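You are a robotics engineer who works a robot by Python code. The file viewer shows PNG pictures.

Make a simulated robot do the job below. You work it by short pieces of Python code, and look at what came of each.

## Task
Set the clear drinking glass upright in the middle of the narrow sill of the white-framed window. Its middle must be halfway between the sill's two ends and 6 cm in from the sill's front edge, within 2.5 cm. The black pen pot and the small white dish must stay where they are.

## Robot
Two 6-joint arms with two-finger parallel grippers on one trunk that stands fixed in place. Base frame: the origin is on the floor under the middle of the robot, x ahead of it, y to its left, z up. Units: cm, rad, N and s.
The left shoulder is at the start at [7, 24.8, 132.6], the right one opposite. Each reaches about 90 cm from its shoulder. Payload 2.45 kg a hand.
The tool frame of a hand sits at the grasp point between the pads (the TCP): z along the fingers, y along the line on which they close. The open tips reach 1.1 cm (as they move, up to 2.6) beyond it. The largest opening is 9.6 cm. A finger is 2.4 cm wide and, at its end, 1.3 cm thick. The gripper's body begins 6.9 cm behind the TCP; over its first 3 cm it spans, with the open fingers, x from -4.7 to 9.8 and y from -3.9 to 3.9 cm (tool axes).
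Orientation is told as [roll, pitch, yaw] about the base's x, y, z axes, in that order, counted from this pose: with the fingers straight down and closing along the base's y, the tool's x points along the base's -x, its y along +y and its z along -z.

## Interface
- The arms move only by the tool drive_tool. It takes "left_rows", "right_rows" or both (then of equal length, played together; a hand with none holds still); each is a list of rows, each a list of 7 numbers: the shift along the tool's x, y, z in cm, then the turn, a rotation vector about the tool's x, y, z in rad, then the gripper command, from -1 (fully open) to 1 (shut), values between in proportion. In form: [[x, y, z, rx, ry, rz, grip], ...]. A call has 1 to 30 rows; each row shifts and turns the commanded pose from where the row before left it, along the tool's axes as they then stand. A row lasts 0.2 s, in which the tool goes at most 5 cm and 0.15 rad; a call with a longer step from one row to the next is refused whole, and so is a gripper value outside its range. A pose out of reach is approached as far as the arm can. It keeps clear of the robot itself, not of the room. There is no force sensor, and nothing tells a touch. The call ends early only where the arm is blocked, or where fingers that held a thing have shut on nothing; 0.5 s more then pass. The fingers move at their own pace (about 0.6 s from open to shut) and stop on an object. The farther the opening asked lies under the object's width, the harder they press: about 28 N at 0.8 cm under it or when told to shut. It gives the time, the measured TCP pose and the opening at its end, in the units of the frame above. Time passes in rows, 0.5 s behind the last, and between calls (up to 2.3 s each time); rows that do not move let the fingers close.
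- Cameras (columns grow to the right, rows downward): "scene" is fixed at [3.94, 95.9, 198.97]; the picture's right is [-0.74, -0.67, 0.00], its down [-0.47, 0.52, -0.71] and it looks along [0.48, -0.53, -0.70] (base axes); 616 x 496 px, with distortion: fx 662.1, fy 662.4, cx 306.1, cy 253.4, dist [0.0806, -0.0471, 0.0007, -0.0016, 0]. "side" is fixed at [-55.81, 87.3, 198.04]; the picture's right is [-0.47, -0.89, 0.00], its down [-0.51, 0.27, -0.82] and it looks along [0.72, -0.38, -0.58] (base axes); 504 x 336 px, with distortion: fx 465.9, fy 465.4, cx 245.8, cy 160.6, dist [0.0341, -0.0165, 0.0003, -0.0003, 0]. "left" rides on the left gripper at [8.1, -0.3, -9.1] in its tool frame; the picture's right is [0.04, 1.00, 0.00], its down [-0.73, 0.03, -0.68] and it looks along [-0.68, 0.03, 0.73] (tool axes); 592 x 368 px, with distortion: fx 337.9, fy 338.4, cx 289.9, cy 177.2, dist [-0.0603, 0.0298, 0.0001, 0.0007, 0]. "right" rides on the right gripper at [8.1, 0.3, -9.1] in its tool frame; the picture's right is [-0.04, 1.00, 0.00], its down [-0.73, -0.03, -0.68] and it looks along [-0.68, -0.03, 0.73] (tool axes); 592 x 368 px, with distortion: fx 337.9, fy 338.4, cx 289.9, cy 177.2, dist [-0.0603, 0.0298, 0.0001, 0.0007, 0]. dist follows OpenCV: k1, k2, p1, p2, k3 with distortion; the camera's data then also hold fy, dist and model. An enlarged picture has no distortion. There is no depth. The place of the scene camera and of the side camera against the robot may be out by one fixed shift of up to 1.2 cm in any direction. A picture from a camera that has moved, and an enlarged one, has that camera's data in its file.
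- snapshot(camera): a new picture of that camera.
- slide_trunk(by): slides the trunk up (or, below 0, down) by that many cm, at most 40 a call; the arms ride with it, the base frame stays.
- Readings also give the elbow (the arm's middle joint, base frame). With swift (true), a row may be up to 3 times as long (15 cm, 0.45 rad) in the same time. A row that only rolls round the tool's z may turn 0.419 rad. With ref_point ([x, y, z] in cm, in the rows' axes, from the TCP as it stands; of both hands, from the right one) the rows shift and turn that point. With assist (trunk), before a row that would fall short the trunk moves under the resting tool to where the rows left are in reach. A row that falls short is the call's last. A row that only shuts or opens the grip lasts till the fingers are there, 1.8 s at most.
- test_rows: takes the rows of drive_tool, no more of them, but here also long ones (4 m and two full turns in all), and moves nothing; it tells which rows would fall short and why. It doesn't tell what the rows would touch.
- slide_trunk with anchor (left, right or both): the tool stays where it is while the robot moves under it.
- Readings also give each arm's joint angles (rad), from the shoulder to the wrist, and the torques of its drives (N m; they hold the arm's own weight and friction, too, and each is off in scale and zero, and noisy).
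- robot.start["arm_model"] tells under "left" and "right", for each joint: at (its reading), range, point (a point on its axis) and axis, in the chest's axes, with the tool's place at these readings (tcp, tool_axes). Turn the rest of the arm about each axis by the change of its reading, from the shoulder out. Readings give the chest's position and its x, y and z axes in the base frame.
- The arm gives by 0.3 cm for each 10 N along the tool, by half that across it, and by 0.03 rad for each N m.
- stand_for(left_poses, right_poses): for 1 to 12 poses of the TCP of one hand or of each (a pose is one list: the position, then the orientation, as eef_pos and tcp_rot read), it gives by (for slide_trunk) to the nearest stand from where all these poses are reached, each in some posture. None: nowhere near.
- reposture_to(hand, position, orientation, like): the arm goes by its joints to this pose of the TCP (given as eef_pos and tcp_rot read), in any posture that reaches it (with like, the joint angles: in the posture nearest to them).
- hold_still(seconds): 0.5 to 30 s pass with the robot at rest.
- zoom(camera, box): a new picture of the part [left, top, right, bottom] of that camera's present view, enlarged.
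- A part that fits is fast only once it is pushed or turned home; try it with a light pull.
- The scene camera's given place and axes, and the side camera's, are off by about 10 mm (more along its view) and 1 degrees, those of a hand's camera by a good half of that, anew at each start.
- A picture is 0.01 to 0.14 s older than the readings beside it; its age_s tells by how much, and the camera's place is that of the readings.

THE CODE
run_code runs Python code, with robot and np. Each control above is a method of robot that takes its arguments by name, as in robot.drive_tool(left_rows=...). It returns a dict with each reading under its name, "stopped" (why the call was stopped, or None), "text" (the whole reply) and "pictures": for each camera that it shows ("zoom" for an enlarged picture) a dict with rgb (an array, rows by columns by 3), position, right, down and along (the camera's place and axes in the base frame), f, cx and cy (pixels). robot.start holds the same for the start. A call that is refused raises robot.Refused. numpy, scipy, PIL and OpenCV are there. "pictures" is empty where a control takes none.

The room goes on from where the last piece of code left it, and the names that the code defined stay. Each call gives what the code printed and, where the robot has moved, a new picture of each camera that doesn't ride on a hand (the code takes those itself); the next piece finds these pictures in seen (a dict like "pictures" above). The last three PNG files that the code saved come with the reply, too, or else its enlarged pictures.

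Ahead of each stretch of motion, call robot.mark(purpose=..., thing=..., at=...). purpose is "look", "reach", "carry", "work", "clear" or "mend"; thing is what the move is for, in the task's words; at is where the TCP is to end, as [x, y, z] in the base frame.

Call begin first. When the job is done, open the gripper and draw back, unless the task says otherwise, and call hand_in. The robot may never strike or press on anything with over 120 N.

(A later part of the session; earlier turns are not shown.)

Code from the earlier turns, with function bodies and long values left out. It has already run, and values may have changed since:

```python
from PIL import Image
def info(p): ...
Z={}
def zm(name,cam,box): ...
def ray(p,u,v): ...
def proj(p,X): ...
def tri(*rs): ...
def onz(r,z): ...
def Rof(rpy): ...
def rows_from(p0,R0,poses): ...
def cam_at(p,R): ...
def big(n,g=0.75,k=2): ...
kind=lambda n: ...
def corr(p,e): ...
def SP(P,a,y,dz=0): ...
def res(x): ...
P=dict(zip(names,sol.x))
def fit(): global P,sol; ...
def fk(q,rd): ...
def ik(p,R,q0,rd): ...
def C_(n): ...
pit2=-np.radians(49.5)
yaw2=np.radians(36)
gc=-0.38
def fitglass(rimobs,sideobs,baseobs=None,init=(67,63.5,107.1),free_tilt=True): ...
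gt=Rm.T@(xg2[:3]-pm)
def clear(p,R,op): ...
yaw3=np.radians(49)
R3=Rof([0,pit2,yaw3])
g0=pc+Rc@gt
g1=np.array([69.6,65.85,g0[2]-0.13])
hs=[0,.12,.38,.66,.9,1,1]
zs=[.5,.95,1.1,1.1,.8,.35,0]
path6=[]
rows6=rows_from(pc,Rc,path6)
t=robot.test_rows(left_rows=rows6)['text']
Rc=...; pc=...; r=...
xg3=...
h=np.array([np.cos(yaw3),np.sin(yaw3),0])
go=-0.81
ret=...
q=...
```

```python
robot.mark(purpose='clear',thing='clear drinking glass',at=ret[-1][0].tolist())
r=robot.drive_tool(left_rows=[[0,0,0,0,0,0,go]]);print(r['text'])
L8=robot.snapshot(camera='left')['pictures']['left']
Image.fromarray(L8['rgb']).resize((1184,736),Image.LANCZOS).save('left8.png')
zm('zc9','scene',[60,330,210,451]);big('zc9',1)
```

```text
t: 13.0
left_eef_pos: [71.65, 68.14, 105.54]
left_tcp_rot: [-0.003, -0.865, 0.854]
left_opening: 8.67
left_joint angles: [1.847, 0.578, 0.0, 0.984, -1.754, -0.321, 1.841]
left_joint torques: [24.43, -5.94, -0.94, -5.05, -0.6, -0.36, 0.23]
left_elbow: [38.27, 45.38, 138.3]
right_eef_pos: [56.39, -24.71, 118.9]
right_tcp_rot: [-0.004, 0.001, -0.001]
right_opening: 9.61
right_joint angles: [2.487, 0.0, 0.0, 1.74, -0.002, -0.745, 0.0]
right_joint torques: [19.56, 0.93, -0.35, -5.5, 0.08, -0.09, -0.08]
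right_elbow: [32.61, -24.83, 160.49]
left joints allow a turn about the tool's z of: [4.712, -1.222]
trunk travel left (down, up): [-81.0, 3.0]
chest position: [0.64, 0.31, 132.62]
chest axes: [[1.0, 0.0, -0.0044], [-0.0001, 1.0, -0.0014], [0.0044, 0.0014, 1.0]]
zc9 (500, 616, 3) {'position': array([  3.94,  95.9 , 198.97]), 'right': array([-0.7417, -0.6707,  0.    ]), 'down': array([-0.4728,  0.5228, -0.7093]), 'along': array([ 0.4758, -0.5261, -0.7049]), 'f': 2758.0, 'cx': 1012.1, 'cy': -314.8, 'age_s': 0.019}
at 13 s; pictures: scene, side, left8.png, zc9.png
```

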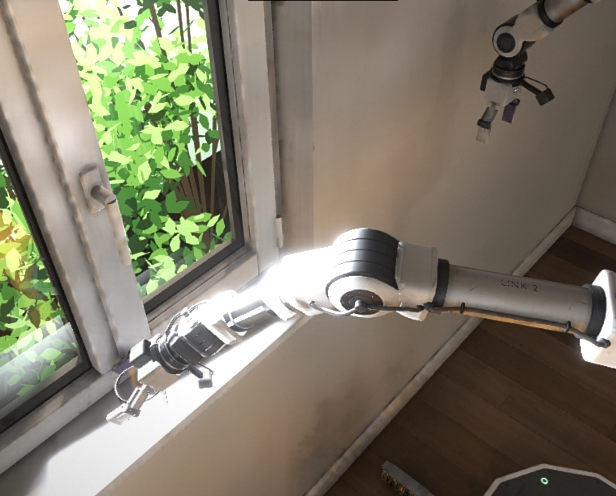

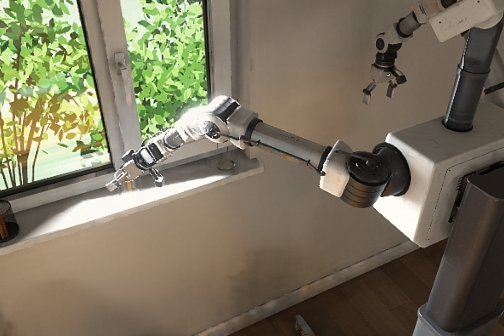

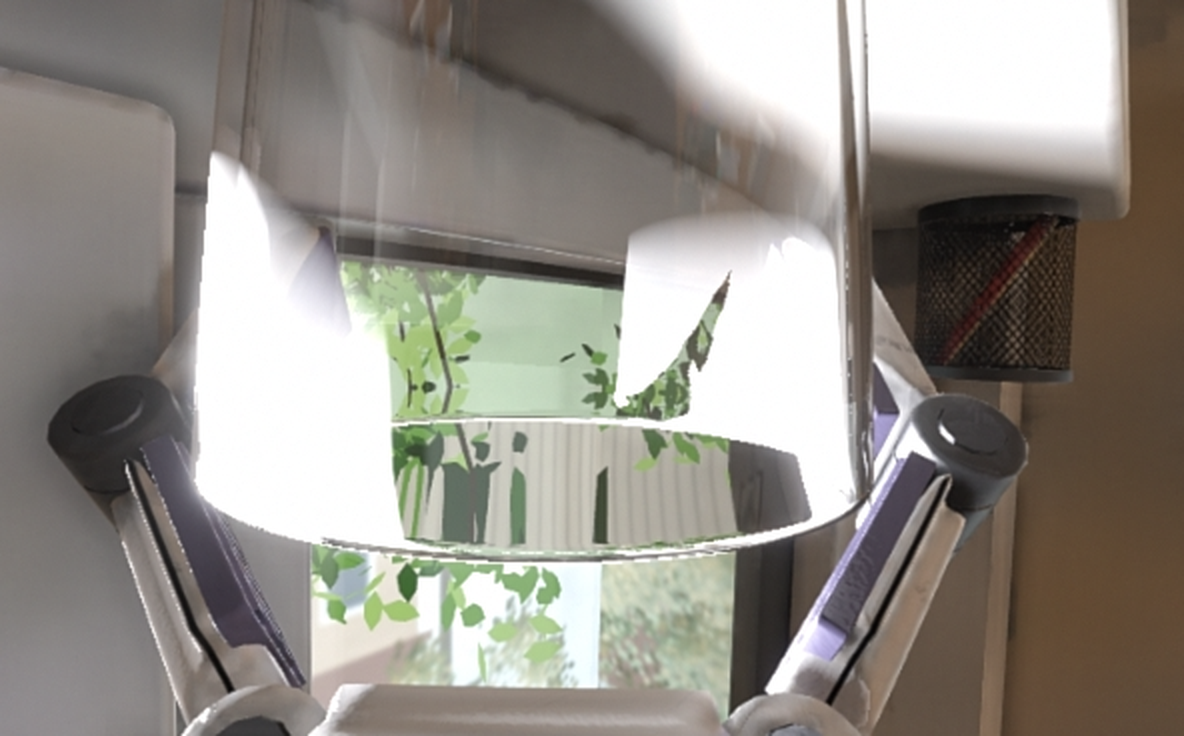

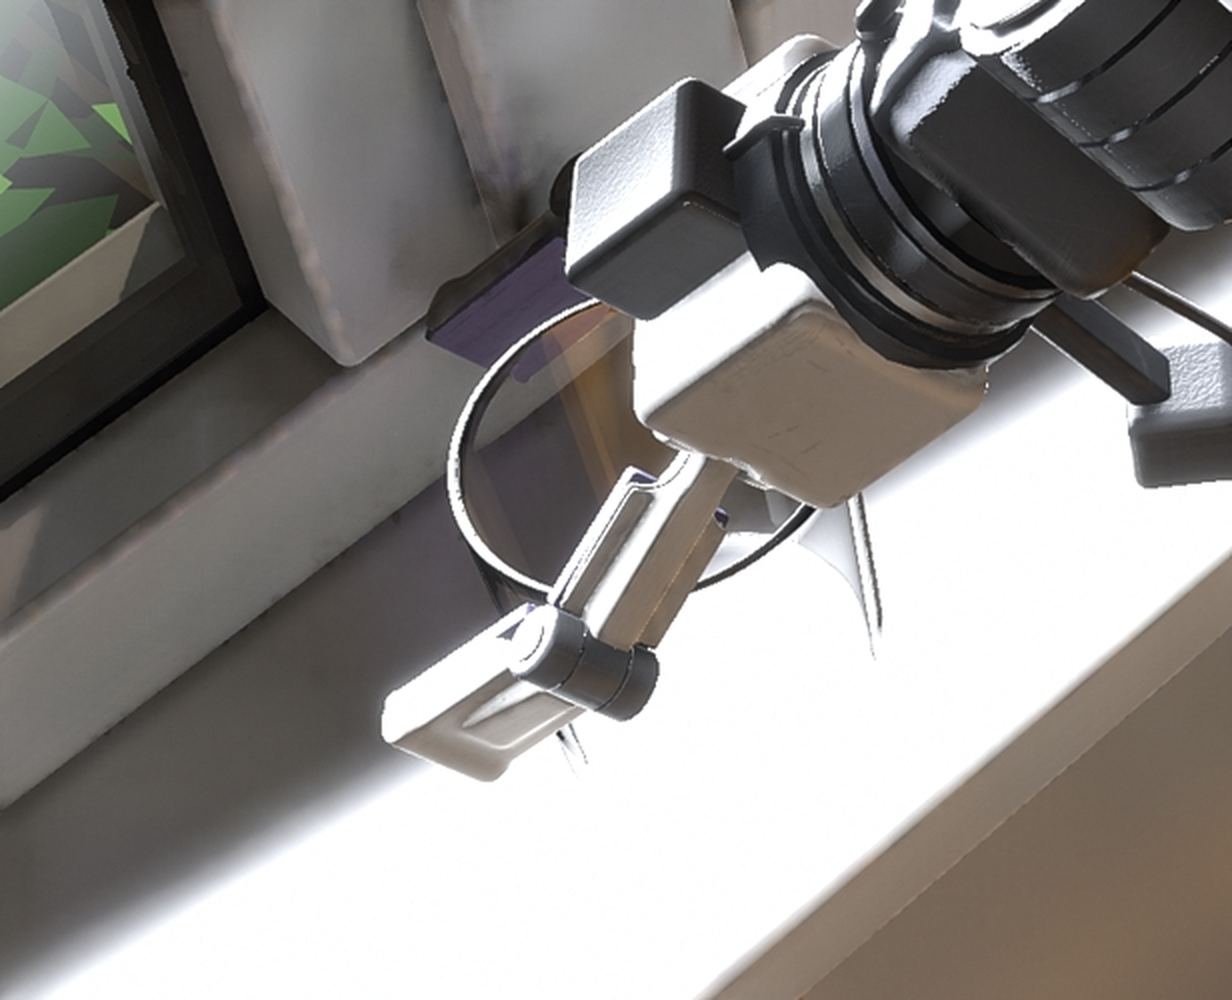

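```python
r=robot.drive_tool(left_rows=rows_from(pc,Rc,ret));print(r['text'])
pc,Rc=ret[-1][:2]
L9=robot.snapshot(camera='left')['pictures']['left'];Z['m9']=L9
Image.fromarray(L9['rgb']).resize((1184,736),Image.LANCZOS).save('left9.png')
zm('zc10','scene',[60,330,210,451]);big('zc10',1)
zm('zs10','side',[80,150,185,220]);big('zs10',1)
```

```text
t: 15.5
left_eef_pos: [61.6, 56.74, 116.5]
left_tcp_rot: [-0.005, -0.866, 0.858]
left_opening: 9.6
left_joint angles: [2.41, 0.628, 0.0, 1.791, -2.19, -0.738, 2.215]
left_joint torques: [19.09, -10.53, -1.29, -3.09, -0.76, -0.61, 0.14]
left_elbow: [29.33, 46.86, 153.24]
right_eef_pos: [56.39, -24.73, 118.9]
right_tcp_rot: [-0.004, 0.001, -0.001]
right_opening: 9.61
right_joint angles: [2.485, 0.0, 0.0, 1.737, -0.002, -0.745, 0.0]
right_joint torques: [18.67, 0.39, -0.33, -5.72, 0.12, -0.17, -0.07]
right_elbow: [32.19, -24.73, 160.33]
left joints allow a turn about the tool's z of: [5.236, -0.698]
trunk travel left (down, up): [-81.0, 3.0]
chest position: [0.48, 0.06, 132.6]
chest axes: [[1.0, 0.0, -0.004], [0.0, 1.0, -0.0011], [0.004, 0.0011, 1.0]]
zc10 (500, 616, 3) {'position': array([  3.94,  95.9 , 198.97]), 'right': array([-0.7417, -0.6707,  0.    ]), 'down': array([-0.4728,  0.5228, -0.7093]), 'along': array([ 0.4758, -0.5261, -0.7049]), 'f': 2758.0, 'cx': 1012.1, 'cy': -314.8, 'age_s': 0.019}
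zs10 (332, 504, 3) {'position': array([-55.81,  87.3 , 198.04]), 'right': array([-0.465 , -0.8853,  0.    ]), 'down': array([-0.5097,  0.2677, -0.8176]), 'along': array([ 0.7239, -0.3802, -0.5757]), 'f': 2209.6, 'cx': 787.3, 'cy': 50.1, 'age_s': 0.037}
at 15 s; pictures: scene, side, left9.png, zc10.png, zs10.png
```

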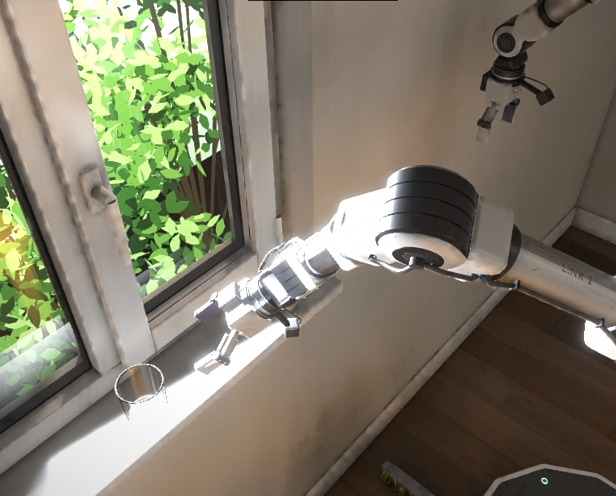

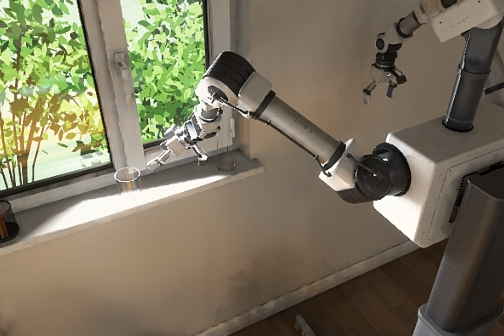

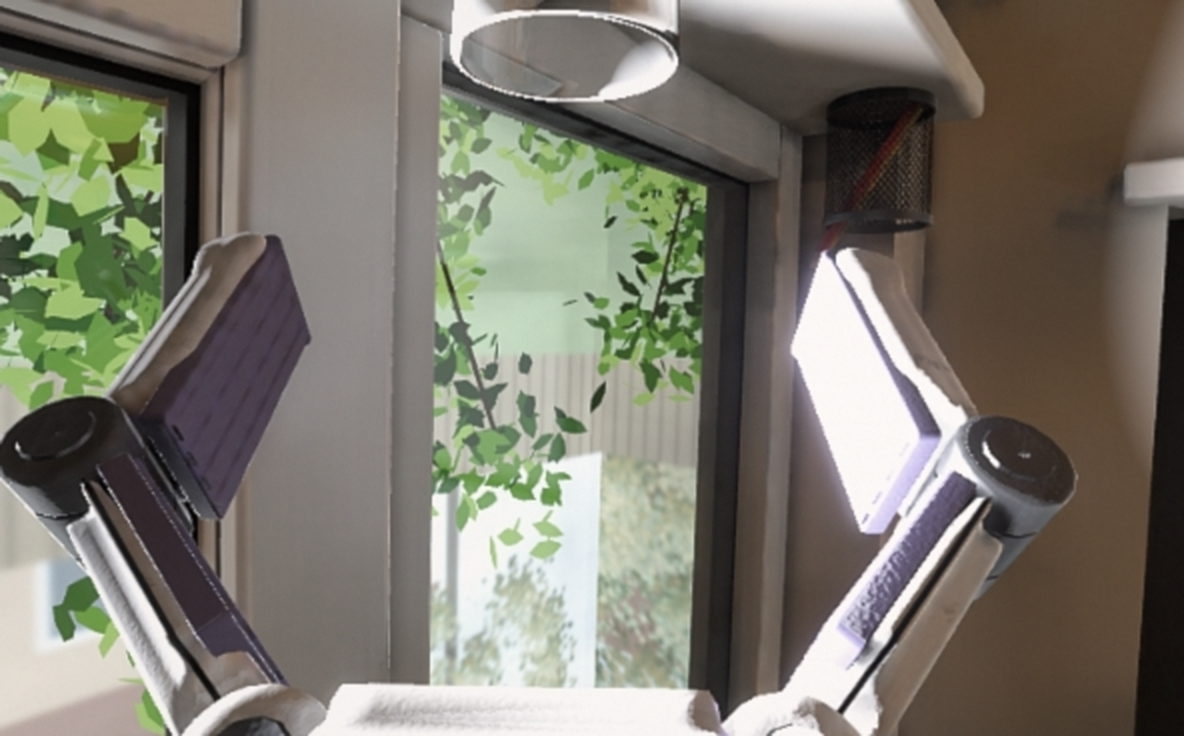

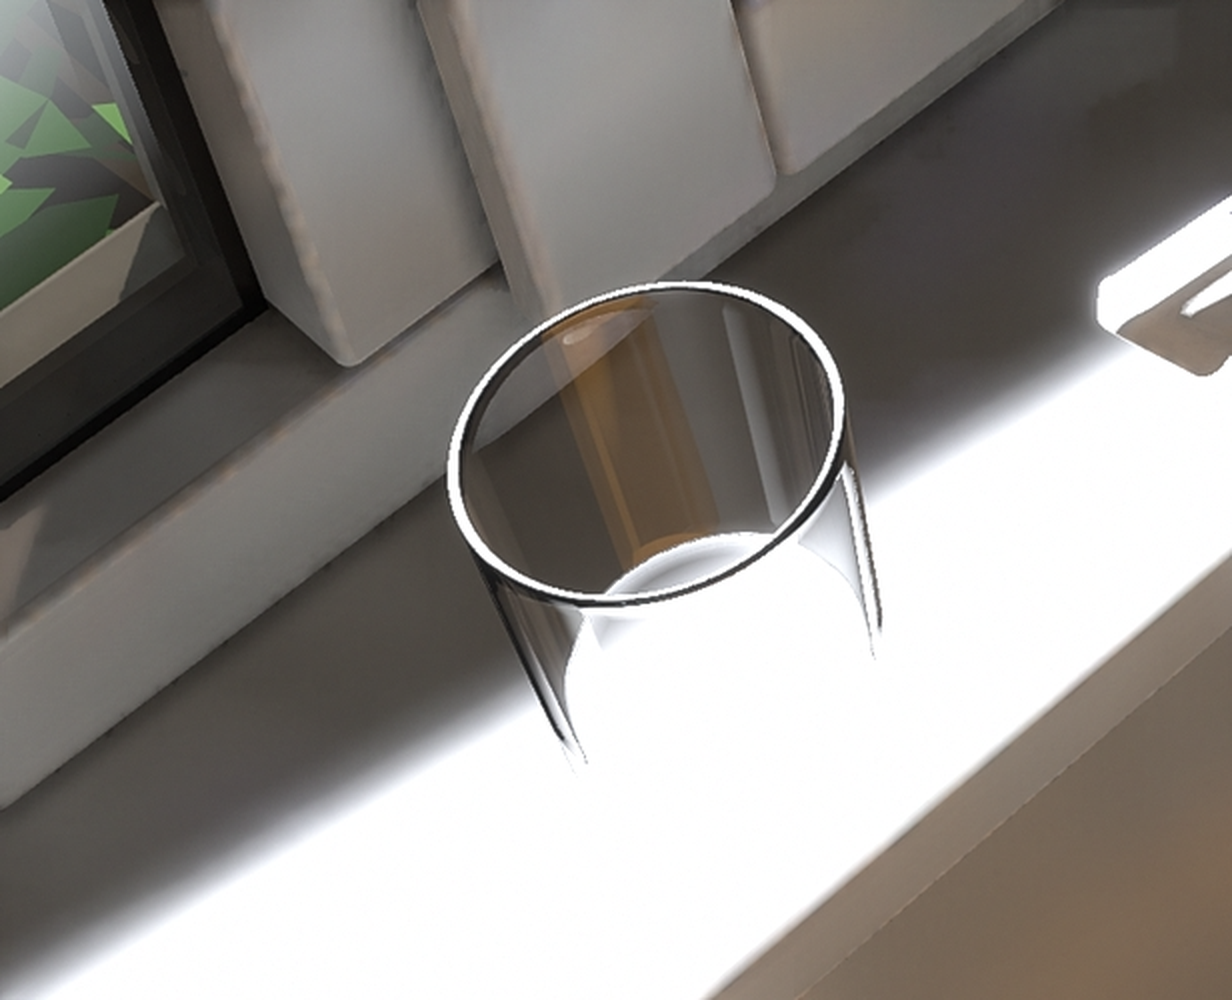

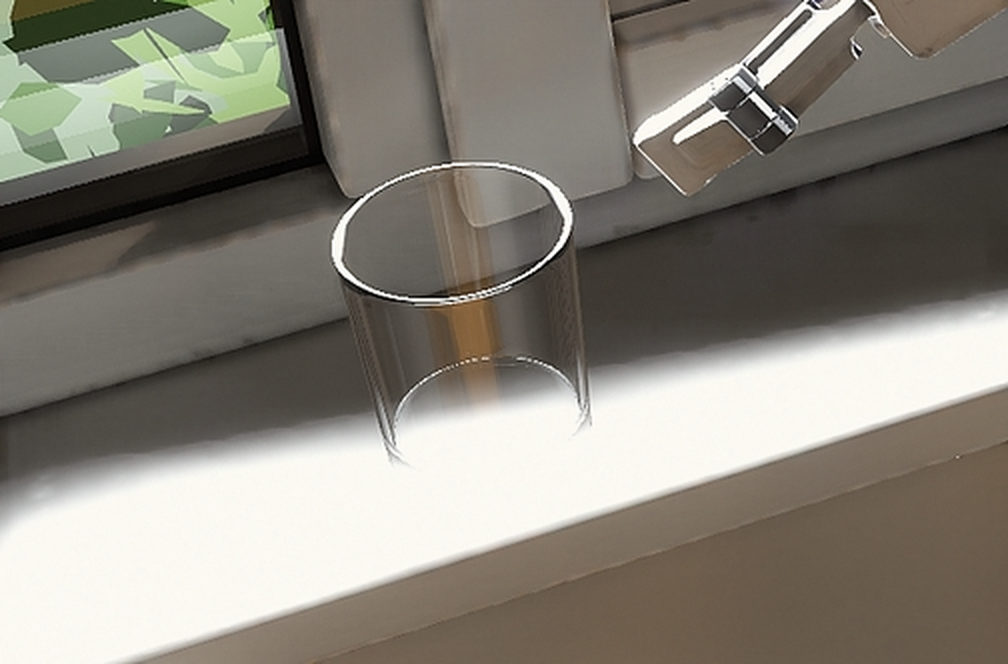

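```python
xg4=fitglass({'zc10':[(446,475),(680,281),(847,405),(600,608),(750,567),(500,354)],'zs10':[(331,248),(470,161),(574,215),(440,305)],'m9':[(450,48),(679,60),(565,10),(565,102)]},
 {'zc10':[(500,615),(560,745),(862,500),(882,620)],'zs10':[(360,350),(385,445),(576,250),(590,405)]})
print('off middle',xg4[1]-(P['yR']+P['yL'])/2,'in from edge',xg4[0]-P['xf'])
print('far corner check',onz(ray(C_('m9'),985/2,118/2),P['zs']).round(1))
a=onz(ray(Z['zs3'],421/2,287/2),98);b=onz(ray(Z['zs4'],33/2,454/2),98)
print('side camera alone: mid',((a+b)/2).round(1),'glass',onz(ray(Z['zs10'],452/2,233/2),107.2).round(1))
zm('zs11','side',[215,135,299,191]);zm('zs12','side',[0,185,84,265])
Image.fromarray(np.vstack([np.hstack([Z['zs3']['rgb'],Z['zs11']['rgb']]),np.hstack([Z['zs4']['rgb'],Z['zs12']['rgb']])])).save('cmp.png')
```

```text
rim [ 69.31  65.75 107.05] tilt deg [-0.2 -0.3] base [69.33 65.8  97.83] rb 3.51 res [-0.02 -0.01  0.03  0.02  0.02  0.    0.14  0.14  0.   -0.01  0.06 -0.02
  0.07 -0.04 -0.06 -0.12  0.04  0.08  0.05  0.1  -0.04 -0.08 -0.06]
off middle -0.1352518849722344 in from edge 5.402332850009415
far corner check [ 63.3 112.6  97.9]
side camera alone: mid [69.9 64.4 98. ] glass [ 69.3  65.  107.2]
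zs11 (332, 504, 3) {'position': array([-55.81,  87.3 , 198.04]), 'right': array([-0.465 , -0.8853,  0.    ]), 'down': array([-0.5097,  0.2677, -0.8176]), 'along': array([ 0.7239, -0.3802, -0.5757]), 'f': 2757.8, 'cx': 185.6, 'cy': 151.5, 'age_s': 0.037}
zs12 (332, 504, 3) {'position': array([-55.81,  87.3 , 198.04]), 'right': array([-0.465 , -0.8853,  0.    ]), 'down': array([-0.5097,  0.2677, -0.8176]), 'along': array([ 0.7239, -0.3802, -0.5757]), 'f': 1939.3, 'cx': 1093.8, 'cy': -100.7, 'age_s': 0.037}
at 15 s; pictures: zs11.png, zs12.png, cmp.png
```

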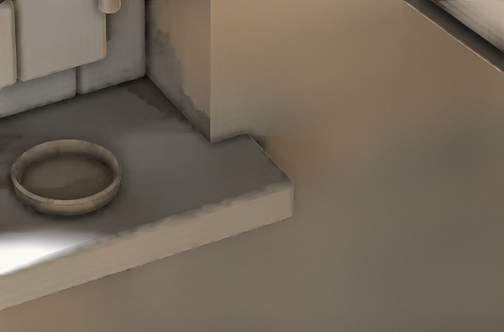

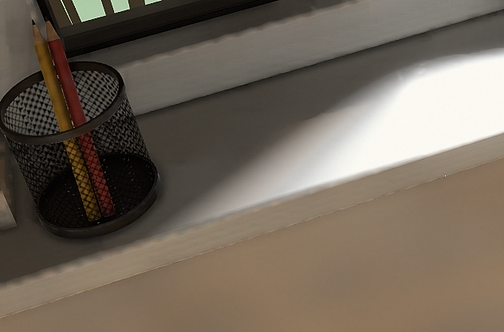

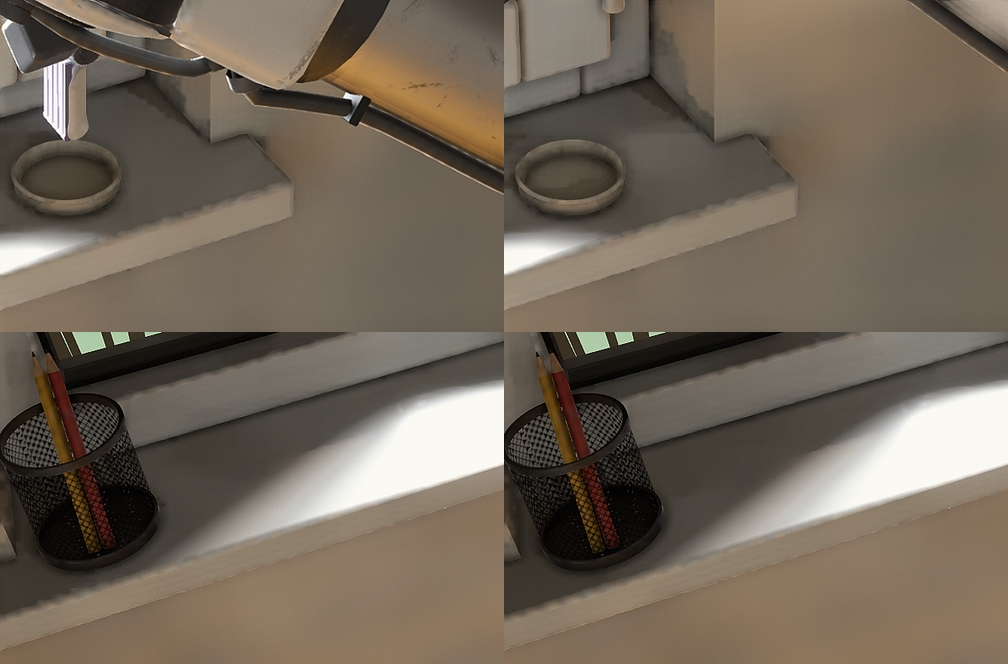

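Request:
hand_in()

```text
Handed in.
```

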